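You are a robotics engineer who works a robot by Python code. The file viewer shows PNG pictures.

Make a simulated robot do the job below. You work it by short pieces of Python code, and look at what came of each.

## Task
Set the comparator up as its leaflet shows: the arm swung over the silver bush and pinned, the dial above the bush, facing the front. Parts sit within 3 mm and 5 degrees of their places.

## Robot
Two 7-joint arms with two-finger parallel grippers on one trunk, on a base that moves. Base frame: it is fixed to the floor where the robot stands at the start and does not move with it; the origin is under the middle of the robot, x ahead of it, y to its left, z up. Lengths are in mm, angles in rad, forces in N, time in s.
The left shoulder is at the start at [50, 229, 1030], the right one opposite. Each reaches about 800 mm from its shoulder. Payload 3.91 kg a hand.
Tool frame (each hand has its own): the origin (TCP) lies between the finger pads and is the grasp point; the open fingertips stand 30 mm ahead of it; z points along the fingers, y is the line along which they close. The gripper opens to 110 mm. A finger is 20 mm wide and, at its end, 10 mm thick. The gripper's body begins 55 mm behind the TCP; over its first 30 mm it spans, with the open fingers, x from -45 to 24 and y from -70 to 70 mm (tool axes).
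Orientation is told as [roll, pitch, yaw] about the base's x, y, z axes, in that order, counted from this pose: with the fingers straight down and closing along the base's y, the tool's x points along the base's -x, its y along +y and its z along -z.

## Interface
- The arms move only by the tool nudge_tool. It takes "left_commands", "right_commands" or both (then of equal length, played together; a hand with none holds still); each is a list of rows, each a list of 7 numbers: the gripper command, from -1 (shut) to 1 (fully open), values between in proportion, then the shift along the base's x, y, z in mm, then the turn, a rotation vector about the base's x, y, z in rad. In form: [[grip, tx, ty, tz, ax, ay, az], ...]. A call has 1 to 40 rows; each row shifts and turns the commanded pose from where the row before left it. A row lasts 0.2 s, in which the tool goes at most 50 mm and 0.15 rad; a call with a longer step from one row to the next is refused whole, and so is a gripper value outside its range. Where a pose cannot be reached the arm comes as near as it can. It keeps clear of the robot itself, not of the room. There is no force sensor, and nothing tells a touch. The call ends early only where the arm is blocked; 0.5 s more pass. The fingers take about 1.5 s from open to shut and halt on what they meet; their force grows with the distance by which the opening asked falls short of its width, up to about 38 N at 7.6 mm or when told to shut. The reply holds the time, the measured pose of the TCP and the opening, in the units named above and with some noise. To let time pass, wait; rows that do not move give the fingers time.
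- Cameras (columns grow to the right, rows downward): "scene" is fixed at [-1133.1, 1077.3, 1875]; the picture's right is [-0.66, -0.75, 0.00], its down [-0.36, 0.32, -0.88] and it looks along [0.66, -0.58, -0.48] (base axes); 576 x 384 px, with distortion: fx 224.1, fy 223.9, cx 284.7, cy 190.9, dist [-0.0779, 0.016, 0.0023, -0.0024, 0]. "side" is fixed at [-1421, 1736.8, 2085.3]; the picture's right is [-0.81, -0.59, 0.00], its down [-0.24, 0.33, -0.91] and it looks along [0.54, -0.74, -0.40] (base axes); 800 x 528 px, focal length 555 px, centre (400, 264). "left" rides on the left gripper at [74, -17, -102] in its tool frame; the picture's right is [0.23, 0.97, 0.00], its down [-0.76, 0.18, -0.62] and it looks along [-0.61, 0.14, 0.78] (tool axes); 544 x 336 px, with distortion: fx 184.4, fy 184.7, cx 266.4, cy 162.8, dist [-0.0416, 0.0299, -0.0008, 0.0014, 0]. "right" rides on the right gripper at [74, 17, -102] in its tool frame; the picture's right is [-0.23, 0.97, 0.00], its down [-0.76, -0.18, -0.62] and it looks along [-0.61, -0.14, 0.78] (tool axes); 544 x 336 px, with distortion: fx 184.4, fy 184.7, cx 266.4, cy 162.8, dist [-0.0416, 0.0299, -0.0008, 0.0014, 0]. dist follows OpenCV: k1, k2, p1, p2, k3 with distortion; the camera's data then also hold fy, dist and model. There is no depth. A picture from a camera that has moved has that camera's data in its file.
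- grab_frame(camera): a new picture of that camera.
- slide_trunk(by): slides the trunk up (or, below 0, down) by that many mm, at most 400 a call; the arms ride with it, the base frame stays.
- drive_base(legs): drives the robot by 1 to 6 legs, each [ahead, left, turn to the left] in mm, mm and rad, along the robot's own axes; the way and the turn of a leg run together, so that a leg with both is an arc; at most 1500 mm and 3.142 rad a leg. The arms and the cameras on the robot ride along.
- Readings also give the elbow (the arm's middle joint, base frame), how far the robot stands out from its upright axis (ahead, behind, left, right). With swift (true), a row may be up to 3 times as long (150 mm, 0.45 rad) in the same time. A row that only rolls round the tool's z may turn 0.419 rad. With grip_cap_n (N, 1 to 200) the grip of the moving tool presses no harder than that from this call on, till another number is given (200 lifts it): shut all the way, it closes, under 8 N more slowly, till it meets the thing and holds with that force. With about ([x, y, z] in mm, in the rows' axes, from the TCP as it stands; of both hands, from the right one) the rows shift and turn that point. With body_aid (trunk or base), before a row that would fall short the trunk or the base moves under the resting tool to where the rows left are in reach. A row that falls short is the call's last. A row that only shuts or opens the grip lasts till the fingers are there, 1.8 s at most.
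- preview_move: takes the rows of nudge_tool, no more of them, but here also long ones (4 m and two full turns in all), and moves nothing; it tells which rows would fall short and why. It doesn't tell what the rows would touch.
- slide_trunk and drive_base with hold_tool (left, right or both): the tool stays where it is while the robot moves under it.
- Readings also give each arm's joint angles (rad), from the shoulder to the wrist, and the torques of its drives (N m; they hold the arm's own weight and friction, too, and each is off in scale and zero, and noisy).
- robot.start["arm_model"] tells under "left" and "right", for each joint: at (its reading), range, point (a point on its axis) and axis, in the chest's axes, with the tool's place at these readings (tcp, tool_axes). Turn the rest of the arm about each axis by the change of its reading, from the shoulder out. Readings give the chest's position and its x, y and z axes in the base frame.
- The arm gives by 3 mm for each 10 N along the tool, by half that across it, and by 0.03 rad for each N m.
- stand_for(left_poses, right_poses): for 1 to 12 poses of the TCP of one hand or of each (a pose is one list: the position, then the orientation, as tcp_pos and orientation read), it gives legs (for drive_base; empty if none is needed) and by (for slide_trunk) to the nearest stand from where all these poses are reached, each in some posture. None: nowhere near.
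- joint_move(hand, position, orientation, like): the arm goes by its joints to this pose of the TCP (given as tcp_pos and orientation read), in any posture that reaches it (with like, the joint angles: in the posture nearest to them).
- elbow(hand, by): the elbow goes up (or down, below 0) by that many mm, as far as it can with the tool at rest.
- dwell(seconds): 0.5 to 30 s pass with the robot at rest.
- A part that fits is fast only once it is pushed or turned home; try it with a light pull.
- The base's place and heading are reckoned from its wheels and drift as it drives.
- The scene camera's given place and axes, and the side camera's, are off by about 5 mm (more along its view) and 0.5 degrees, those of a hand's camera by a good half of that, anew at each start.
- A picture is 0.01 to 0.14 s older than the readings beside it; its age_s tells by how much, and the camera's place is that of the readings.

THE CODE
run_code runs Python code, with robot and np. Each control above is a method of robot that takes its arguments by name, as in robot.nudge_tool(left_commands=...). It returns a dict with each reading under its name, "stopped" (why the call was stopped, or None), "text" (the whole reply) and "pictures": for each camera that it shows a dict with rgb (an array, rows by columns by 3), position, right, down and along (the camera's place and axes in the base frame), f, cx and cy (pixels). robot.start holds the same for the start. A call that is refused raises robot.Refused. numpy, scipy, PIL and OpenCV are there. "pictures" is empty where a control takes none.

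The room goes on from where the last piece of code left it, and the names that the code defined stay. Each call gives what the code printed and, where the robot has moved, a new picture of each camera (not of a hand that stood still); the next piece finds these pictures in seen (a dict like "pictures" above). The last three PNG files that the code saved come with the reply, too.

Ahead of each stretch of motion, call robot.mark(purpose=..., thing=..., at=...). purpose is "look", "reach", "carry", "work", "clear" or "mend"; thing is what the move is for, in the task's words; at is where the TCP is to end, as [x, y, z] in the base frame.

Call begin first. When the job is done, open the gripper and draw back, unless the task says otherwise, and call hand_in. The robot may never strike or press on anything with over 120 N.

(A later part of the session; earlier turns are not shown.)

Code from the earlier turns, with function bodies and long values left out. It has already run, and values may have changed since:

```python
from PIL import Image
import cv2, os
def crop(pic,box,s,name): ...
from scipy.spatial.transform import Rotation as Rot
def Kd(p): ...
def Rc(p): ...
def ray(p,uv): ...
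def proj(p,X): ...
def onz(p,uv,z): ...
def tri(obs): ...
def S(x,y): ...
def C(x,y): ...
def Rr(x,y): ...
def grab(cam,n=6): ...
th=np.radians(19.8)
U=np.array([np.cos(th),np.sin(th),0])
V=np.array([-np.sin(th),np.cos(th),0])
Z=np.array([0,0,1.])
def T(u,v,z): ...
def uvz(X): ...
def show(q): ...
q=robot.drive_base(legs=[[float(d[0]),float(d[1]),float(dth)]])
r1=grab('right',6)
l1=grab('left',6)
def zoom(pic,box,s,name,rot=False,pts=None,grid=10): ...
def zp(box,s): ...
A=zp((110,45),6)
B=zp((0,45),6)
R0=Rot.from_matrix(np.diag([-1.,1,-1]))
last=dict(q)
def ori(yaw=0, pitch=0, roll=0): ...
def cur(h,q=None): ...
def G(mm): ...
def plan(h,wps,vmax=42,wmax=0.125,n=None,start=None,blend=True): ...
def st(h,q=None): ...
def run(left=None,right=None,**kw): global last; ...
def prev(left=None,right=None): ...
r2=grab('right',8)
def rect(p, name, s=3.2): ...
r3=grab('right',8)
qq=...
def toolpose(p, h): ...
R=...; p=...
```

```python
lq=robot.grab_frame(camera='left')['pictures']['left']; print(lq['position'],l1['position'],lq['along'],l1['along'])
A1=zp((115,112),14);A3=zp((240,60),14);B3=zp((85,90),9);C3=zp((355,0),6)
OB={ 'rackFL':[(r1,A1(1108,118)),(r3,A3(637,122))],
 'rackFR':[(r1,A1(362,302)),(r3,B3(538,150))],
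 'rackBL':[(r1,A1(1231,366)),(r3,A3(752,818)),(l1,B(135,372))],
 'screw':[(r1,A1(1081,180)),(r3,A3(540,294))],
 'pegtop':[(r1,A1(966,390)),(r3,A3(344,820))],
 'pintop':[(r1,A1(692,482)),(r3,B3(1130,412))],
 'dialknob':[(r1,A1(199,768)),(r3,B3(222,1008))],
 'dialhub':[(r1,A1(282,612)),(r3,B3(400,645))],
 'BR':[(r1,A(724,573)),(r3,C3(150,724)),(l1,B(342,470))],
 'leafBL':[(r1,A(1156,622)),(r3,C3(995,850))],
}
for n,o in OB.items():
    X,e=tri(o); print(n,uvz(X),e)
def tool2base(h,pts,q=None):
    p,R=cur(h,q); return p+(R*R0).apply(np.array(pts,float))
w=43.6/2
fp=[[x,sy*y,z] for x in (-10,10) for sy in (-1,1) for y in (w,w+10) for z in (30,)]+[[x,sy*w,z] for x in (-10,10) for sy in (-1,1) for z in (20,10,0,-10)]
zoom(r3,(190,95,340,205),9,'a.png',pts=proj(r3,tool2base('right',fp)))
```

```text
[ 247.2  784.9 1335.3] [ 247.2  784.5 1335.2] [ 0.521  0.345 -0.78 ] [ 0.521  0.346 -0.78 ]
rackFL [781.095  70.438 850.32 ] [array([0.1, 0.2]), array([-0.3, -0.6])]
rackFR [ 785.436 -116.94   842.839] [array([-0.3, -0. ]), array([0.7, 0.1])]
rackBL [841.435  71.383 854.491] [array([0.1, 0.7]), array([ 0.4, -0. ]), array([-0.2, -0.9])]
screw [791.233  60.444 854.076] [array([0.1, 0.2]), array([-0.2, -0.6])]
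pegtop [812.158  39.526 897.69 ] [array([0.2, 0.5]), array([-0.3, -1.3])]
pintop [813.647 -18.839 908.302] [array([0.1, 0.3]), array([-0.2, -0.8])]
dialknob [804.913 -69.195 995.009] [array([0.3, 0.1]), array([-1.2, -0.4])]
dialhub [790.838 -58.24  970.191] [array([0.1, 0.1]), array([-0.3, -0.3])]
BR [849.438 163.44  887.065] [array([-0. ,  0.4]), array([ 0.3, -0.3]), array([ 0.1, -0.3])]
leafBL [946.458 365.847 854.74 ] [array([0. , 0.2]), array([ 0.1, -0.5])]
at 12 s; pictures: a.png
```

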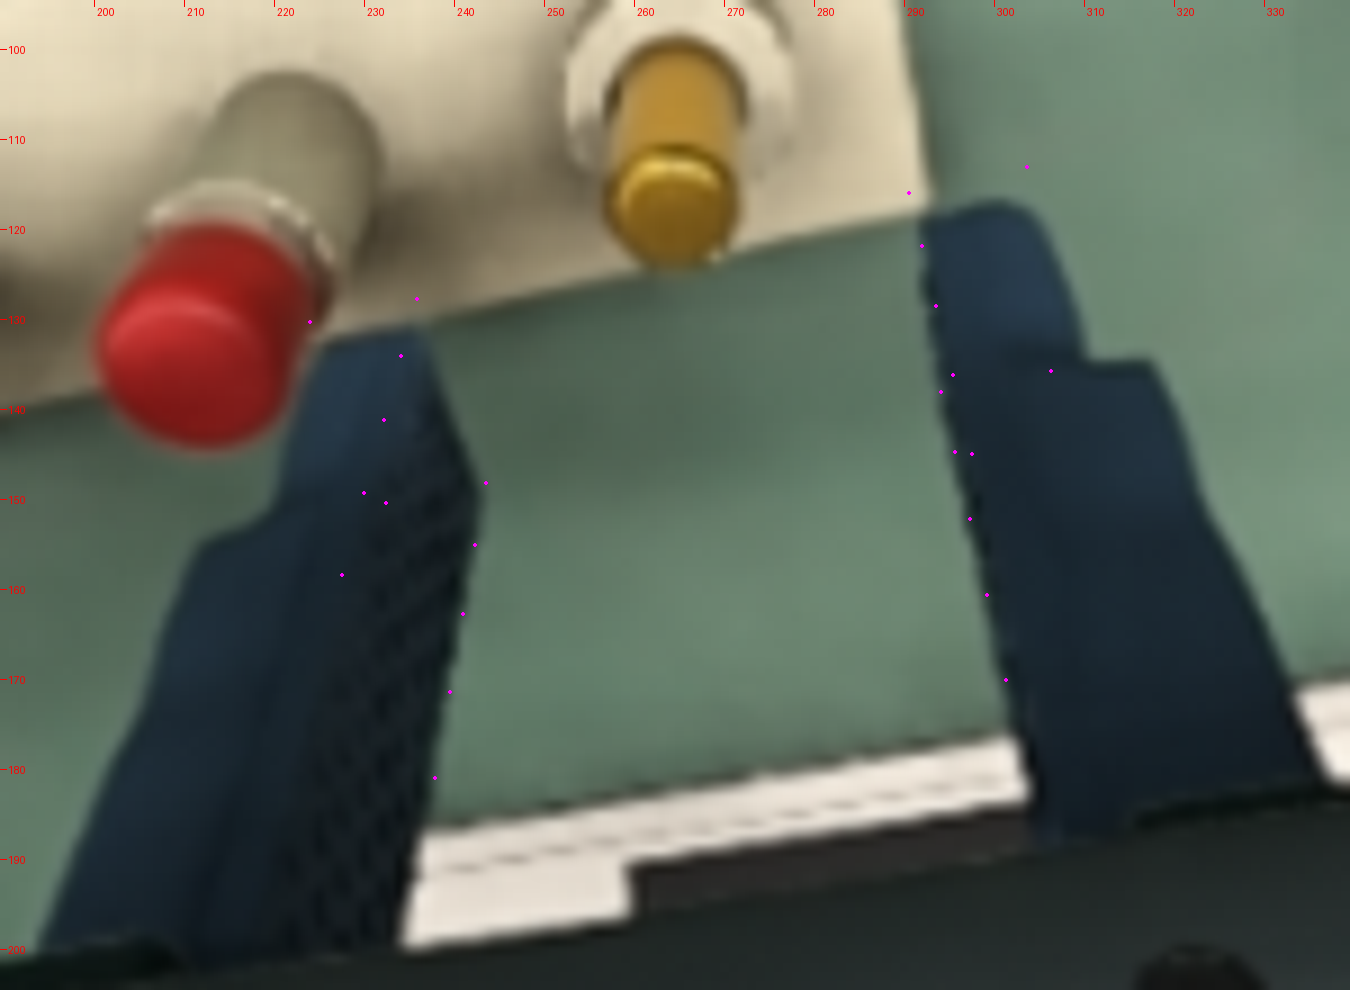

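```python
from scipy.ndimage import map_coordinates, gaussian_filter
from scipy.sparse import lil_matrix
TM=np.array([U,V,Z])   # rows: table axes in base
PAR={};PRI={}
def par(**kw):
    for k,v in kw.items():
        if isinstance(v,tuple): PAR[k]=float(v[0]);PRI[k]=(float(v[0]),v[1])
        else: PAR[k]=float(v);PRI[k]=(float(v),30.)
VW={}
for h in 'lr':
    for i in range(3): par(**{f'm{h}t{i}':(0,2.5 if i==2 else 1.7),f'm{h}r{i}':(0,0.25)})
def addview(n,pic,h,st_=0.3,sr=0.05):
    VW[n]=dict(pic=pic,h=h,o=TM@np.array(pic['position'],float),R=Rc(pic)@TM.T,img=pic['rgb'].astype(float))
    for i in range(3): par(**{f'{n}_t{i}':(0,st_),f'{n}_r{i}':(0,sr)})
def rv(r):
    return cv2.Rodrigues(np.radians(np.array(r,float)))[0]
def cam(n,p=None):
    p=p or PAR; w=VW[n];h=w['h']
    dt=np.array([p[f'm{h}t{i}']+p[f'{n}_t{i}'] for i in range(3)]);dr=[p[f'm{h}r{i}']+p[f'{n}_r{i}'] for i in range(3)]
    return w['o']+w['R'].T@dt, rv(dr)@w['R']
def pj(n,X,p=None,c=None):
    o,R=c or cam(n,p); pic=VW[n]['pic']; Y=(np.atleast_2d(X)-o)@R.T
    x=Y[:,0]/Y[:,2];y=Y[:,1]/Y[:,2];k1,k2,p1,p2,_=pic.get('dist',np.zeros(5));r2_=x*x+y*y;f=1+k1*r2_+k2*r2_**2
    return np.c_[pic['f']*(x*f+2*p1*x*y+p2*(r2_+2*x*x))+pic['cx'],pic.get('fy',pic['f'])*(y*f+p1*(r2_+2*y*y)+2*p2*x*y)+pic['cy']]
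def ry(n,uv):
    K,d=Kd(VW[n]['pic']);m=cv2.undistortPointsIter(np.array([[uv]],float),K,d,None,None,(3,100,1e-9))[0,0]
    o,R=cam(n);v=R.T@np.r_[m,1];return o,v/np.linalg.norm(v)
def oz(n,uv,z):
    o,v=ry(n,uv);return o+v*(z-o[2])/v[2]
def ou(n,uv,u):
    o,v=ry(n,uv);return o+v*(u-o[0])/v[0]
def tr(obs):
    A_=np.zeros((3,3));b=np.zeros(3)
    for n,uv in obs:
        o,v=ry(n,uv);M=np.eye(3)-np.outer(v,v);A_+=M;b+=M@o
    X=np.linalg.solve(A_,b);return X,[np.round(pj(n,X)[0]-uv,1) for n,uv in obs]
def val(p,k): return p[k] if isinstance(k,str) else (k(p) if callable(k) else k)
def circ(u,v,z,r):  # t in degrees, 0 = far side (+u), 90 = left (+v)
    return lambda p,t,o=None: np.c_[val(p,u)+val(p,r)*np.cos(np.radians(t)),val(p,v)+val(p,r)*np.sin(np.radians(t)),np.full(len(t),val(p,z))]
def sil(u,v,r,side): # silhouette of an upright cylinder; t = z
    def f(p,t,o):
        c_=np.array([val(p,u),val(p,v)]);d=o[:2]-c_;D=np.linalg.norm(d);a=np.arctan2(d[1],d[0])+side*np.arccos(val(p,r)/D)
        return np.c_[np.full(len(t),c_[0]+val(p,r)*np.cos(a)),np.full(len(t),c_[1]+val(p,r)*np.sin(a)),t]
    return f
def boxe(b,z,side): # side F,B,L,R ; t in -1..1
    def f(p,t,o=None):
        a,bb=p[b+'a'],p[b+'b'];one=np.ones(len(t))
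        x,y={'F':(-a*one,bb*t),'B':(a*one,bb*t),'L':(a*t,bb*one),'R':(a*t,-bb*one)}[side]
        c_,s_=np.cos(np.radians(p[b+'y'])),np.sin(np.radians(p[b+'y']))
        return np.c_[p[b+'u']+c_*x-s_*y,p[b+'v']+s_*x+c_*y,one*val(p,z)]
    return f
ED=[];PT=[]
def edge(n,f,t0,t1,sig=0.35,tag='',pol=0,w=None):
    t=np.linspace(t0,t1,50);uv=pj(n,f(PAR,t,cam(n)[0]));L=np.linalg.norm(np.diff(uv,axis=0),axis=1).sum()
    N=int(np.clip(L/2,4,30));ED.append(dict(n=n,f=f,t=np.linspace(t0,t1,N),sig=sig,tag=tag,pol=pol,w=w))
def measure(e,w=2.):
    w=min(w,e['w']) if e['w'] else w
    n=e['n'];o=cam(n)[0];t=e['t'];dt=(t[-1]-t[0])*1e-3
    uv=pj(n,e['f'](PAR,t,o));tg=pj(n,e['f'](PAR,t+dt,o))-uv;tg/=np.linalg.norm(tg,axis=1)[:,None];nm=np.c_[tg[:,1],-tg[:,0]]
    s=np.arange(-w-1,w+1.01,0.1);img=VW[n]['img'];prof=0
    for k in (-.7,0,.7):
        Q=uv[:,None]+nm[:,None]*s[None,:,None]+k*tg[:,None]
        prof=prof+np.stack([map_coordinates(img[...,ch],[Q[...,1],Q[...,0]],order=1,mode='nearest') for ch in range(3)],-1)/3
    prof=gaussian_filter(prof,(0,4,0),mode='nearest');gr=np.gradient(prof,axis=1)*10
    g=np.linalg.norm(gr,axis=2) if not e['pol'] else e['pol']*gr.sum(2)/1.73
    g=g[:,10:-10];s2=s[10:-10];i=g.argmax(1);ok=(i>0)&(i<len(s2)-1)&(g.max(1)>6)
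    i=np.clip(i,1,len(s2)-2);k=np.arange(len(i));a,b,c_=g[k,i-1],g[k,i],g[k,i+1];off=s2[i]+0.1*np.clip(0.5*(a-c_)/(a-2*b+c_-1e-9),-1,1)
    Hh,W=img.shape[:2];ok&=(uv[:,0]>2)&(uv[:,0]<W-3)&(uv[:,1]>2)&(uv[:,1]<Hh-3)
    e.update(uv=uv+nm*off[:,None],nm=nm,ok=ok)
def point(name,obs,sig=0.5,z=None):
    X,_=tr(obs) if len(obs)>1 else (oz(obs[0][0],obs[0][1],val(PAR,z)),0)
    if name+'u' not in PAR: par(**{name+'u':X[0],name+'v':X[1]})
    if z is None:
        z=name+'z'
        if z not in PAR: par(**{z:X[2]})
    for n,uv in obs: PT.append(dict(n=n,f=lambda p,name=name,z=z:np.array([p[name+'u'],p[name+'v'],val(p,z)]),uv=np.array(uv,float),sig=sig,tag=name))
class Rec(dict):
    def __getitem__(s,k): s.used.add(k);return dict.__getitem__(s,k)
def resid(e,p):
    c_=cam(e['n'],p)
    if 't' in e: return (((pj(e['n'],e['f'](p,e['t'],c_[0]),c=c_)-e['uv'])*e['nm']).sum(1)*e['ok'])
    return pj(e['n'],e['f'](p),c=c_)[0]-e['uv']
SD={}
def solve(ws=(3,2,1.5,1.2),verbose=False):
    keys=list(PAR);ix={k:i for i,k in enumerate(keys)}
    for w in ws:
        for e in ED: measure(e,w)
        for it in range(3):
            Hs=np.diag([1/PRI[k][1]**2 for k in keys]);g=np.array([(PAR[k]-PRI[k][0])/PRI[k][1]**2 for k in keys])
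            for e in ED+PT:
                p=Rec(PAR);p.used=set();r_=resid(e,p);us=list(p.used);J=[];p=dict(PAR)
                for k in us:
                    p[k]+=1e-3;J.append((resid(e,p)-r_)/1e-3);p[k]=PAR[k]
                J=np.array(J).T;wt=1/(1+(r_/(1.5*e['sig']))**2)/e['sig']**2
                if 't' in e: wt=wt*min(1,6/len(r_))
                ii=[ix[k] for k in us];Hs[np.ix_(ii,ii)]+=J.T@(J*wt[:,None]);g[ii]+=J.T@(wt*r_)
            d=np.linalg.solve(Hs,-g)
            for k in keys: PAR[k]+=d[ix[k]]
    Cv=np.linalg.inv(Hs)
    for k in keys: SD[k]=np.sqrt(Cv[ix[k],ix[k]])
    if verbose:
        for e in ED+PT:
            r_=resid(e,PAR)
            if 't' in e:
                r_=r_[e['ok']]
                print(e['n'],e['tag'],len(r_),'/',len(e['t']),'mean %.2f sd %.2f'%(r_.mean(),r_.std()) if len(r_) else '')
            else: print(e['n'],e['tag'],r_.round(2))
def pr(*pre):
    print('  '.join(f'{k}={PAR[k]:.2f}({SD.get(k,0):.2f})' for k in PAR if any(k.startswith(a) for a in pre)))
def over(n,box,s,name,extra=None):
    from PIL import ImageDraw
    zoom(VW[n]['pic'],box,s,name);im=Image.open(name);d=ImageDraw.Draw(im)
    def dot(uv,col):
        for u,v in uv:
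            x=(u-box[0]+.5)*s;y=(v-box[1]+.5)*s;d.ellipse([x-1.3,y-1.3,x+1.3,y+1.3],fill=col)
    for e in ED:
        if e['n']==n:
            dot(pj(n,e['f'](PAR,e['t'],cam(n)[0])),(255,0,255))
            if 'uv' in e: dot(e['uv'][e['ok']],(0,255,255))
    if extra is not None: dot(pj(n,extra),(255,60,0))
    im.save(name)
addview('r1',r1,'r');addview('l1',l1,'l');addview('r3',r3,'r');addview('r2',r2,'r')
nm_={id(r1):'r1',id(l1):'l1',id(r3):'r3'}
par(tz=853,Bu=769.5,Bv=297.5,By=(0,3),Ba=79.5,Bb=133.5,Bz=888,Ku=811,Kv=-19,Ky=(0,3),Ka=29.5,Kb=90,Kz=855,su=769,sv=236,sz=904,sR=19.5,sr=7.7)
for n in ('screw','pegtop','pintop','dialknob','dialhub','leafBL'): point(n,[(nm_[id(a)],b) for a,b in OB[n]])
point('dark',[('r1',A(706,724)),('l1',B(364,612))])
point('dark2',[('r2',zp((130,0),7)(1039,285)),('l1',B(284,736)),('r1',A(708,839))])
point('dark3',[('r2',zp((130,0),7)(338,44)),('l1',B(58,563))])
point('drw',[('r3',C3(698,1002))],z=880) if False else None
for n,sides in [('r1',[('F',-.95,.95),('R',-.9,.9),('B',-.95,.2),('L',-.9,0)]),('l1',[('F',-.95,.95),('R',-.9,.9),('B',-.95,-.3),('L',-.9,0)]),('r3',[('B',-.97,0),('R',0,.95)])]:
    for sd,a,b in sides: edge(n,boxe('B','Bz',sd),a,b,tag='B'+sd,sig=.35 if (n,sd) not in (('r1','F'),('l1','F'),('l1','L'),('r3','R')) else .8)
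edge('r1',boxe('B','tz','F'),-.9,.9,tag='BFbot');edge('l1',boxe('B','tz','F'),-.9,.9,tag='BFbot');edge('l1',boxe('B','tz','L'),-.9,0,tag='BLbot');edge('r3',boxe('B','tz','R'),0,.95,tag='BRbot')
for n in ('r1','r3'):
    edge(n,boxe('K','Kz','F'),-.9,.95,tag='KF');edge(n,boxe('K','Kz','L'),-.9,.8,tag='KL');edge(n,boxe('K','Kz','R'),-.9,-.1,tag='KR')
edge('r3',boxe('K','Kz','B'),.8,.95,tag='KB');edge('r3',boxe('K','Kz','B'),.3,.55,tag='KB');edge('l1',boxe('K','Kz','L'),-.9,.9,tag='KL');edge('l1',boxe('K','Kz','B'),.6,.95,tag='KB')
for n in ('r1','l1'): edge(n,circ('su','sv','sz','sR'),0,350,tag='seatR');edge(n,circ('su','sv','sz','sr'),0,340,tag='seatr')
edge('r3',circ('su','sv','sz','sR'),-100,60,tag='seatR');edge('r3',circ('su','sv','sz','sr'),-90,50,tag='seatr')
solve(verbose=True);pr('m');pr('tz','B','K','s','peg','pin','dial')
over('r1',(110,45,350,215),6,'a.png');over('r3',(130,0,544,150),3,'b.png')
```

```text
r1 BF 28 / 30 mean 0.30 sd 0.66
r1 BR 27 / 27 mean 0.11 sd 0.17
r1 BB 26 / 26 mean 0.02 sd 0.12
r1 BL 12 / 16 mean -0.12 sd 0.17
l1 BF 29 / 30 mean 0.05 sd 0.13
l1 BR 30 / 30 mean -0.07 sd 0.05
l1 BB 17 / 19 mean -0.07 sd 0.28
l1 BL 13 / 13 mean 0.05 sd 0.16
r3 BB 30 / 30 mean -0.01 sd 0.12
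r3 BR 29 / 30 mean -0.05 sd 0.40
r1 BFbot 30 / 30 mean -0.08 sd 0.25
l1 BFbot 30 / 30 mean -0.05 sd 0.20
l1 BLbot 12 / 12 mean 0.08 sd 0.12
r3 BRbot 30 / 30 mean 0.01 sd 0.16
r1 KF 25 / 25 mean -0.04 sd 0.13
r1 KL 8 / 8 mean -0.08 sd 0.05
r1 KR 4 / 4 mean -0.03 sd 0.02
r3 KF 30 / 30 mean 0.01 sd 0.11
r3 KL 21 / 21 mean 0.01 sd 0.14
r3 KR 9 / 9 mean 0.01 sd 0.04
r3 KB 5 / 5 mean -0.04 sd 0.10
r3 KB 8 / 8 mean 0.00 sd 0.14
l1 KL 13 / 13 mean 0.01 sd 0.10
l1 KB 8 / 9 mean 0.11 sd 0.12
r1 seatR 23 / 23 mean -0.08 sd 0.11
r1 seatr 8 / 8 mean 0.10 sd 0.13
l1 seatR 28 / 28 mean 0.04 sd 0.22
l1 seatr 10 / 10 mean 0.05 sd 0.17
r3 seatR 25 / 30 mean 0.01 sd 0.11
r3 seatr 4 / 21 mean -0.35 sd 0.44
r1 screw [0.08 0.15]
r3 screw [-0.03 -0.06]
r1 pegtop [0.1  0.48]
r3 pegtop [-0.04 -0.13]
r1 pintop [0.05 0.14]
r3 pintop [-0.02 -0.05]
r1 dialknob [0.56 0.21]
r3 dialknob [-0.11 -0.06]
r1 dialhub [ 0.19 -0.23]
r3 dialhub [-0.06  0.07]
r1 leafBL [0.   0.05]
r3 leafBL [-0.   -0.02]
r1 dark [ 0.   -0.01]
l1 dark [-0.  0.]
r2 dark2 [-0.03 -0.1 ]
l1 dark2 [ 0.01 -0.06]
r1 dark2 [0.06 0.62]
r2 dark3 [-0.03 -0.03]
l1 dark3 [0.01 0.13]
mlt0=0.64(1.37)  mlr0=-0.05(0.18)  mlt1=0.34(1.47)  mlr1=0.10(0.16)  mlt2=-1.72(1.90)  mlr2=-0.19(0.14)  mrt0=-0.42(1.38)  mrr0=0.10(0.13)  mrt1=0.19(1.37)  mrr1=0.11(0.10)  mrt2=0.01(1.50)  mrr2=0.23(0.15)
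tz=849.49(1.66)  Bu=769.21(1.67)  Bv=294.93(1.41)  By=0.39(0.18)  Ba=79.29(0.25)  Bb=134.60(0.28)  Bz=887.88(1.51)  Ku=811.82(1.70)  Kv=-20.55(1.55)  Ky=0.46(0.21)  Ka=29.71(0.18)  Kb=89.69(0.39)  Kz=855.33(1.72)  su=769.83(1.60)  sv=233.05(1.45)  sz=904.07(1.44)  sR=20.19(0.16)  sr=7.37(0.19)  screwu=791.34(1.91)  screwv=59.31(1.56)  screwz=857.56(3.59)  pegtopu=812.18(2.24)  pegtopv=38.91(1.63)  pegtopz=901.62(3.63)  pintopu=812.56(3.16)  pintopv=-17.61(3.21)  pintopz=913.84(5.66)  dialknobu=810.29(3.82)  dialknobv=-77.43(6.44)  dialknobz=990.81(4.18)  dialhubu=797.76(7.41)  dialhubv=-71.83(15.02)  dialhubz=959.75(13.28)
at 12 s; pictures: a.png, b.png
```

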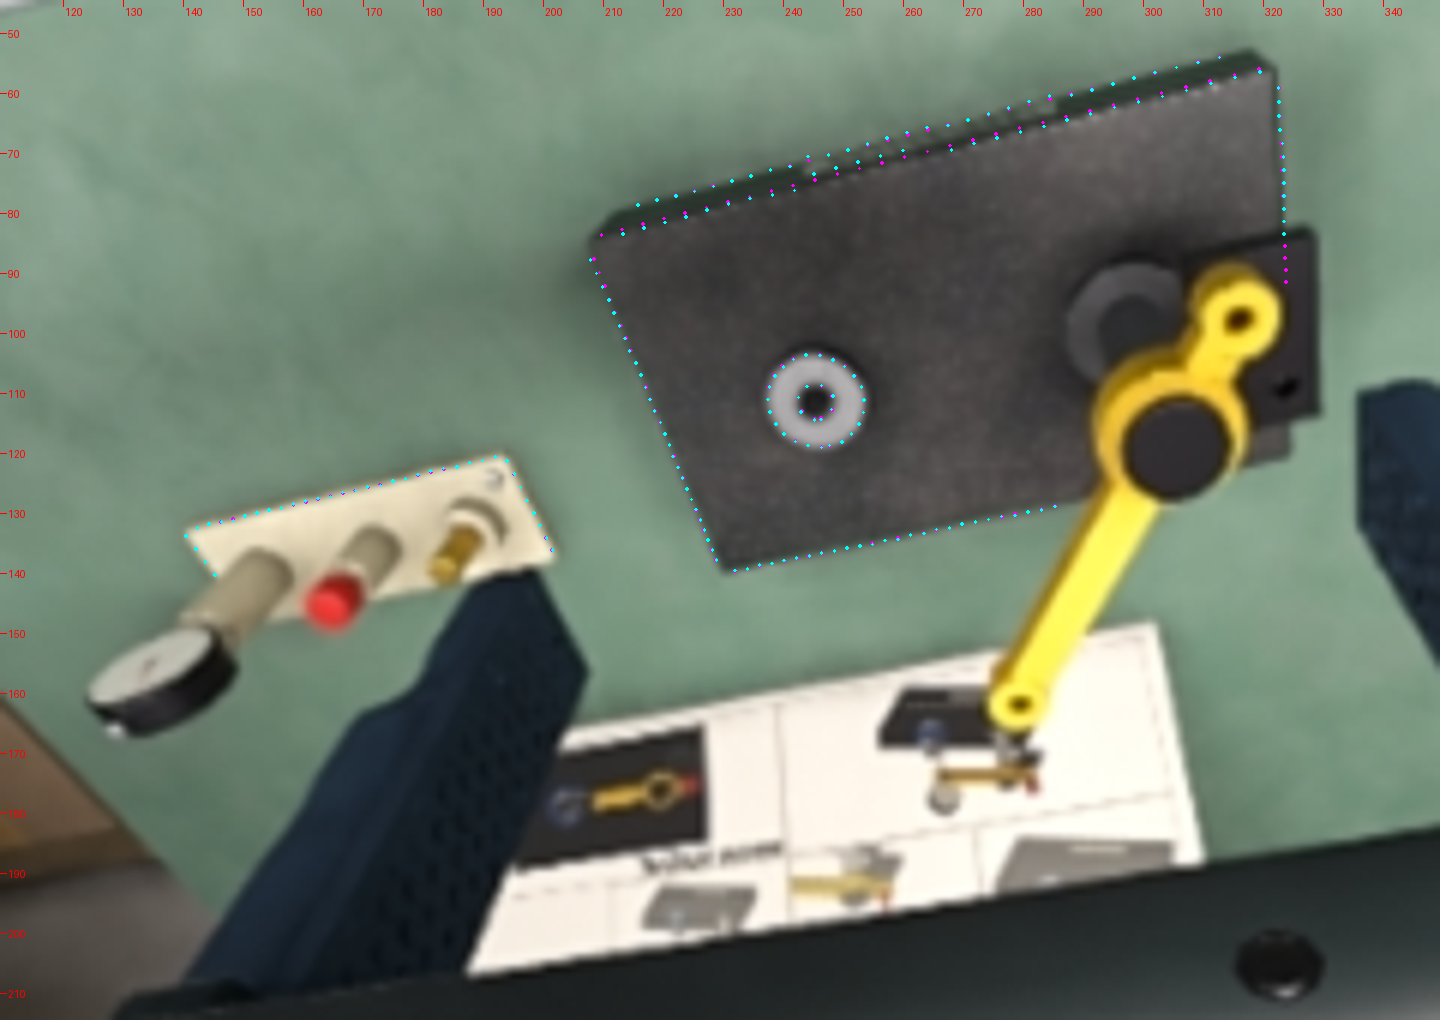

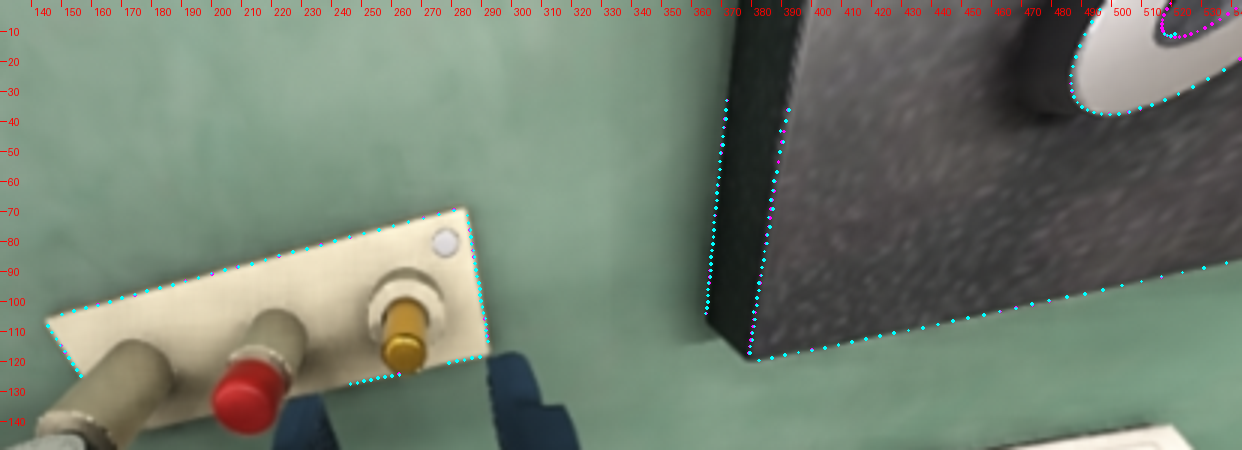

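```python
ED[:]=[e for e in ED if e['tag']!='seatr']
par(k1u=812,k1v=39.3,k1z=870,k1R=15,k1r=8.5,gu=812,gv=39.2,gz=901,gr=7,k2u=812,k2v=-20.5,k2R=11.5,k2z=893,nz=915,nr=9.5,k3u=812,k3v=-80.5,k3R=13,k3z=925)
edge('r3',circ('k1u','k1v','Kz','k1R'),115,215,tag='k1bot',w=1.5);edge('r3',circ('k1u','k1v','k1z','k1R'),70,260,tag='k1top',w=1.5)
edge('r3',circ('gu','gv','gz','gr'),-100,70,tag='pegtop')
for s_ in (-1,1): edge('r3',sil('gu','gv','gr',s_),880,898,tag='pegsil');edge('r1',sil('gu','gv','gr',s_),875,898,tag='pegsil')
edge('r1',circ('gu','gv','gz','gr'),-150,10,tag='pegtop')
for n,a,b in (('r3',60,220),('r1',45,195)):
    edge(n,circ('k2u','k2v','Kz','k2R'),a,b,tag='k2bot');edge(n,circ('k3u','k3v','Kz','k3R'),a-10,b-15,tag='k3bot')
    edge(n,circ('k2u','k2v','nz','nr'),a-190,b-170,tag='pintop')
    for s_ in (-1,1):
        edge(n,sil('k2u','k2v','k2R',s_),860,885,tag='k2sil');edge(n,sil('k3u','k3v','k3R',s_),860,915,tag='k3sil');edge(n,sil('k2u','k2v','nr',s_),900,912,tag='pinsil')
edge('r3',circ('k2u','k2v','k2z','k2R'),80,220,tag='k2top');edge('r3',circ('k3u','k3v','k3z','k3R'),60,190,tag='k3top')
solve(ws=(2.5,2,1.5,1.2));pr('m');pr('tz','B','K','s','k','g','n')
over('r3',(135,80,290,160),9,'a.png');over('r1',(115,112,210,172),14,'b.png')
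```

```text
mlt0=0.73(1.36)  mlr0=-0.08(0.18)  mlt1=0.17(1.46)  mlr1=0.11(0.15)  mlt2=-1.57(1.91)  mlr2=-0.17(0.13)  mrt0=-0.48(1.37)  mrr0=0.06(0.11)  mrt1=0.35(1.36)  mrr1=0.11(0.09)  mrt2=0.01(1.49)  mrr2=0.28(0.13)
tz=849.39(1.63)  Bu=768.92(1.62)  Bv=294.80(1.39)  By=0.44(0.17)  Ba=79.25(0.25)  Bb=134.63(0.27)  Bz=887.82(1.48)  Ku=811.75(1.68)  Kv=-20.72(1.52)  Ky=0.51(0.20)  Ka=29.70(0.17)  Kb=89.73(0.37)  Kz=855.35(1.67)  su=769.72(1.58)  sv=232.85(1.43)  sz=903.99(1.43)  sR=20.09(0.20)  sr=7.70(30.00)  screwu=791.20(1.88)  screwv=59.15(1.55)  screwz=857.57(3.54)  k1u=811.61(1.69)  k1v=39.36(1.47)  k1z=869.38(1.91)  k1R=14.59(0.31)  k1r=8.50(30.00)  gu=811.39(1.70)  gv=39.03(1.46)  gz=902.46(1.93)  gr=7.55(0.17)  k2u=812.36(1.68)  k2v=-16.44(1.51)  k2R=11.85(0.15)  k2z=902.55(1.68)  nz=915.52(1.65)  nr=10.39(0.13)  k3u=813.07(1.72)  k3v=-81.91(1.62)  k3R=14.07(0.14)  k3z=924.58(1.57)
at 12 s; pictures: a.png, b.png
```

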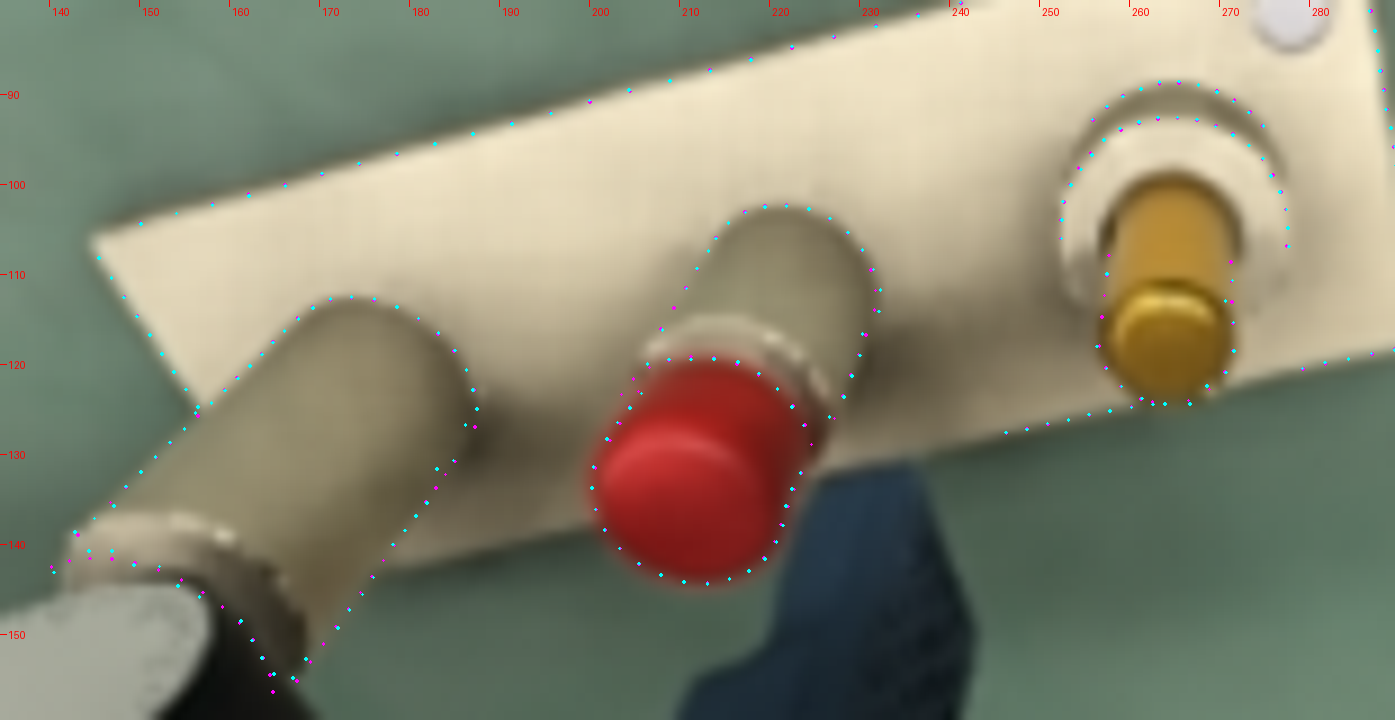

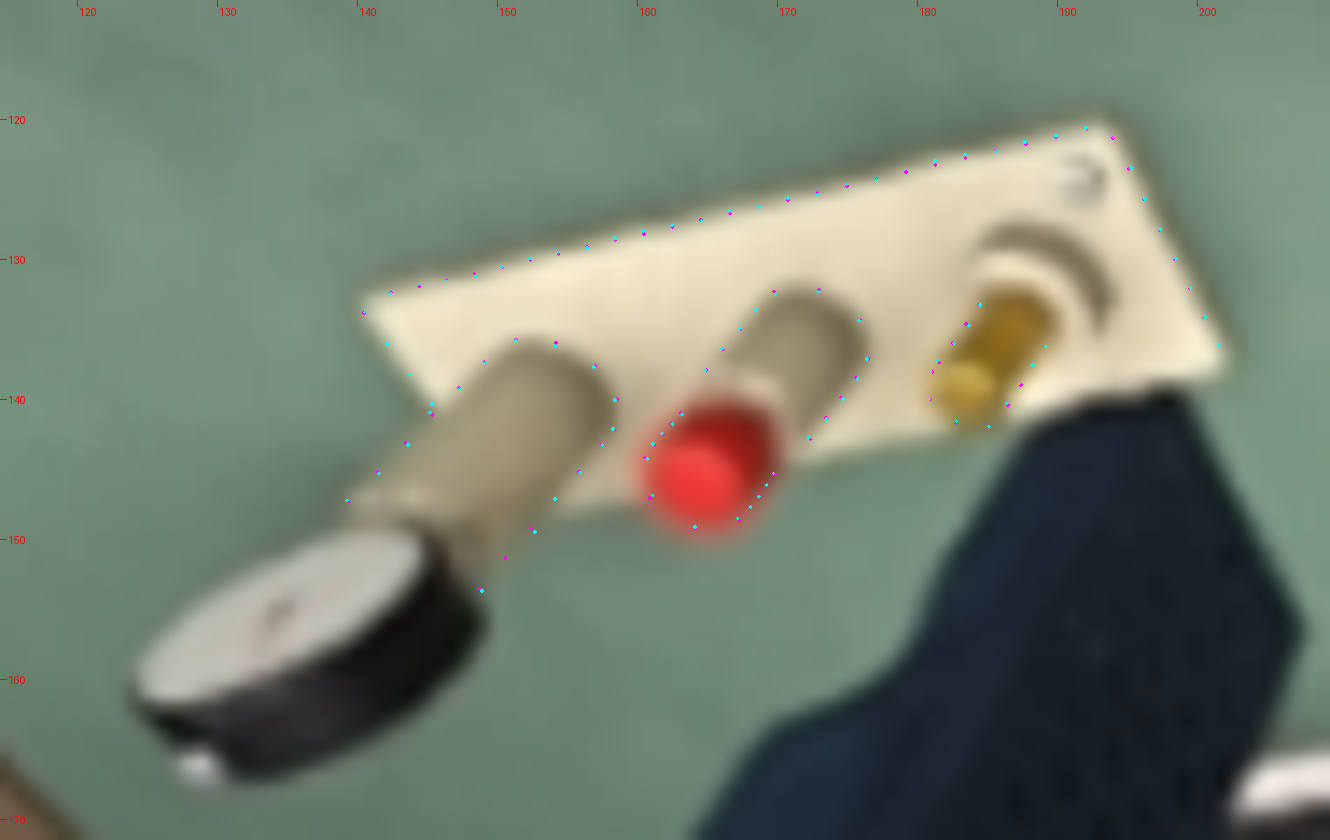

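```python
def mount(h):
    s_=1 if h=='right' else -1; ph=np.radians(13.15); tl=np.radians(38.55)
    rt=np.array([-s_*np.sin(ph),np.cos(ph),0]); al=np.array([-np.sin(tl)*np.cos(ph),-s_*np.sin(tl)*np.sin(ph),np.cos(tl)])
    return np.array([73.6,17.2*s_,-102.]),np.array([rt,np.cross(al,rt),al])
def toolof(pic,h):
    off,M=mount(h); Rt=Rc(pic).T@M
    return np.array(pic['position'])-Rt@off, Rot.from_matrix(Rt)*R0.inv()
def curc(h,pr_=False):
    p,R=toolof(robot.grab_frame(camera=h)['pictures'][h],h)
    if pr_: print(h,'by camera',np.round(uvz(p),2),np.round((Rot.from_rotvec([0,0,-th])*R).as_euler('xyz',degrees=True),2))
    return p,R
def go(h,wps,kw={},**k):
    rows=plan(h,wps,start=curc(h),**k); q_=run(**{h:rows},**kw); curc(h,True); return q_
curc('right',True)
go('right',[(T(811.5,39.1,945),ori(),34),(T(811.5,39.1,912),ori(),34)],vmax=20)
r4=grab('right',8); addview('r4',r4,'r')
zoom(r4,(200,80,330,200),9,'a.png',pts=pj('r4',np.vstack([circ('gu','gv','gz','gr')(PAR,np.arange(0,360,20)),circ('k1u','k1v','k1z','k1R')(PAR,np.arange(0,360,20))])))
```

```text
right by camera [806.77  43.99 974.7 ] [-0.27 -0.01 -0.1 ]
right t 13.5 uvz [809.   39.7 912.7] rpy(table) [-0.29  0.11 -0.09] open 34.2 stopped None 
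   q [1.695, 0.771, -2.173, 1.588, -1.484, 1.059, -2.363] tau [14.04, -1.51, 5.38, -0.94, 0.13, 0.12, -0.01]
right by camera [810.18  40.28 912.65] [-0.37 -0.03  0.  ]
at 13 s; pictures: scene, right, side, a.png
```

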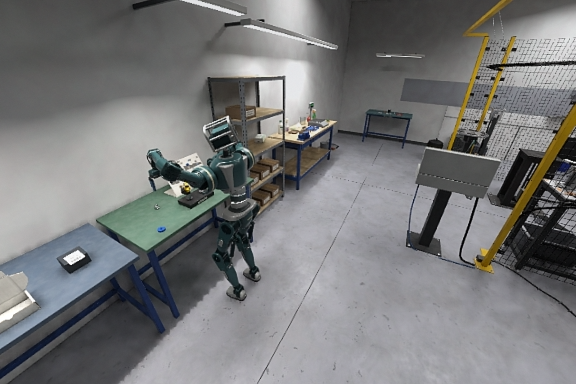

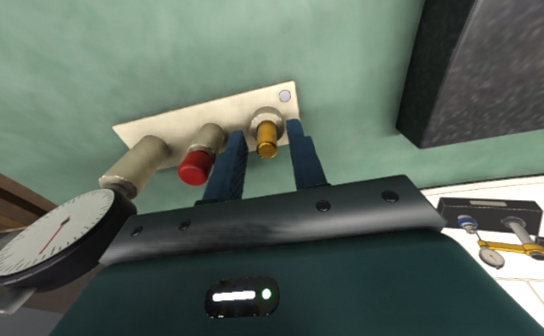

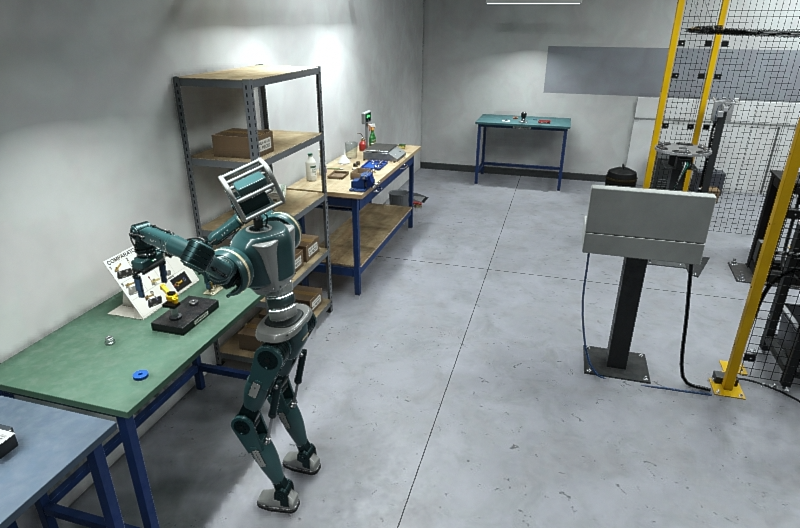

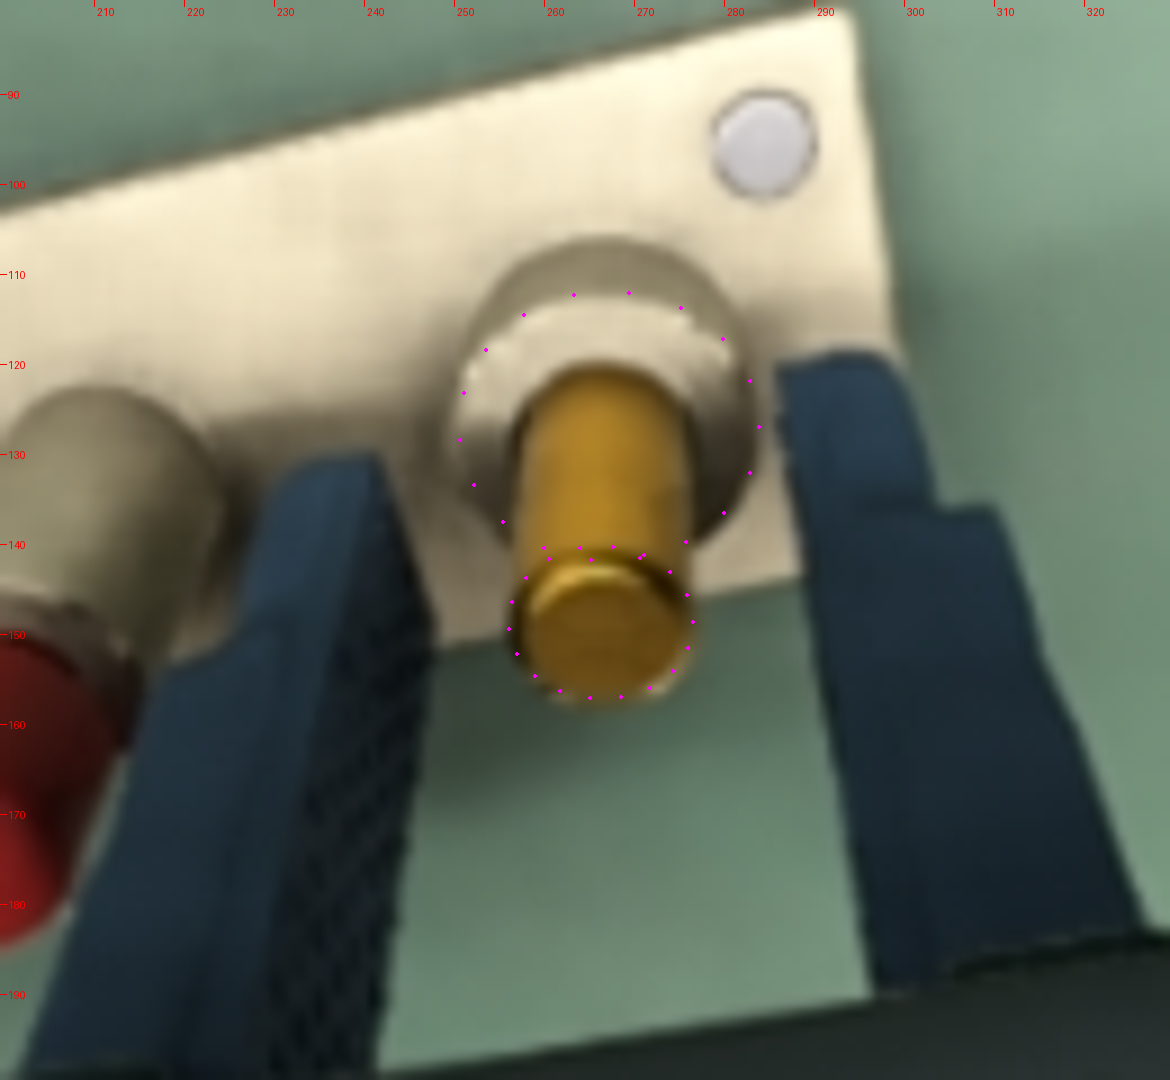

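```python
def rel(h,steps,**kw):
    # steps: (opening mm, du,dv,dz[, rotvec deg in table axes])
    rows=[]
    for s_ in steps:
        r_=np.radians(s_[4]) if len(s_)>4 else np.zeros(3)
        rows.append([G(s_[0]),*map(float,T(*s_[1:4])),*map(float,T(*r_))])
    q_=run(**{h:rows},**kw); curc(h,True); return q_
n='r4'
edge(n,boxe('K','Kz','F'),-.95,.95,tag='KF');edge(n,boxe('K','Kz','L'),-.9,.1,tag='KL');edge(n,boxe('K','Kz','R'),-.9,-.1,tag='KR');edge(n,boxe('K','Kz','B'),.5,.58,tag='KB');edge(n,boxe('K','Kz','B'),.79,.88,tag='KB')
edge(n,boxe('B','Bz','B'),-.97,-.3,tag='BB');edge(n,boxe('B','tz','R'),-.2,.95,tag='BRbot')
edge(n,circ('k1u','k1v','Kz','k1R'),115,215,tag='k1bot');edge(n,circ('k1u','k1v','k1z','k1R'),110,240,tag='k1top');edge(n,circ('gu','gv','gz','gr'),-100,70,tag='pegtop')
for s_ in (-1,1): edge(n,sil('gu','gv','gr',s_),880,898,tag='pegsil');edge(n,sil('k3u','k3v','k3R',s_),860,910,tag='k3sil')
edge(n,circ('k2u','k2v','Kz','k2R'),70,220,tag='k2bot');edge(n,circ('k3u','k3v','Kz','k3R'),50,205,tag='k3bot');edge(n,circ('k2u','k2v','nz','nr'),-120,10,tag='pintop')
PT.append(dict(n='r4',f=[e for e in PT if e['tag']=='screw'][0]['f'],uv=np.array(zp((200,80),9)(765,144)),sig=.3,tag='screw'))
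ED[:]=[e for e in ED if e['tag'] not in('k2top','k3top')]
solve(ws=(2,1.5,1.2));pr('m');pr('tz','B','K','s','k','g','n','r4')
robot.mark(purpose='reach',thing='brass peg',at=list(T(811.5,39.1,912)))
rel('right',[(26,0.8,-1.0,0),(0,0,0,0),(0,0,0,0)])
r5=grab('right',8); addview('r5',r5,'r')
zoom(r5,(225,90,315,180),12,'a.png',pts=pj('r5',np.vstack([circ('gu','gv','gz','gr')(PAR,np.arange(0,360,20)),circ('k1u','k1v','k1z','k1R')(PAR,np.arange(0,360,20))])))
```

```text
mlt0=0.77(1.35)  mlr0=-0.11(0.17)  mlt1=0.03(1.46)  mlr1=0.20(0.15)  mlt2=-1.03(1.88)  mlr2=-0.13(0.13)  mrt0=-0.50(1.36)  mrr0=0.05(0.09)  mrt1=0.49(1.35)  mrr1=0.13(0.08)  mrt2=-0.27(1.48)  mrr2=0.27(0.12)
tz=850.36(1.48)  Bu=768.54(1.57)  Bv=294.43(1.35)  By=0.44(0.15)  Ba=79.14(0.24)  Bb=134.61(0.25)  Bz=888.46(1.41)  Ku=811.28(1.61)  Kv=-20.64(1.43)  Ky=0.54(0.16)  Ka=29.63(0.14)  Kb=89.49(0.32)  Kz=856.56(1.54)  su=769.45(1.54)  sv=232.52(1.39)  sz=904.63(1.37)  sR=20.07(0.20)  sr=7.70(30.00)  screwu=790.86(1.81)  screwv=59.09(1.41)  screwz=858.69(3.08)  k1u=811.29(1.61)  k1v=39.19(1.40)  k1z=870.87(1.58)  k1R=14.67(0.26)  k1r=8.50(30.00)  gu=810.84(1.63)  gv=39.23(1.40)  gz=903.46(1.61)  gr=7.62(0.09)  k2u=811.90(1.61)  k2v=-16.23(1.42)  k2R=11.79(0.13)  k2z=893.00(30.00)  nz=917.13(1.46)  nr=10.27(0.12)  k3u=812.71(1.65)  k3v=-81.72(1.49)  k3R=14.03(0.10)  k3z=925.00(30.00)  r4_t0=0.07(0.24)  r4_r0=-0.01(0.05)  r4_t1=-0.11(0.24)  r4_r1=-0.02(0.04)  r4_t2=0.19(0.24)  r4_r2=-0.06(0.04)
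right t 14.7 uvz [810.3  40.  913.1] rpy(table) [0.11 0.11 0.02] open 14.2 stopped None 
   q [1.691, 0.775, -2.168, 1.581, -1.475, 1.061, -2.377] tau [13.6, -0.23, 5.2, -2.38, -0.11, 0.3, -0.13]
right by camera [812.51  40.34 913.83] [ 0.1   0.19 -0.09]
at 15 s; pictures: scene, right, side, a.png
```

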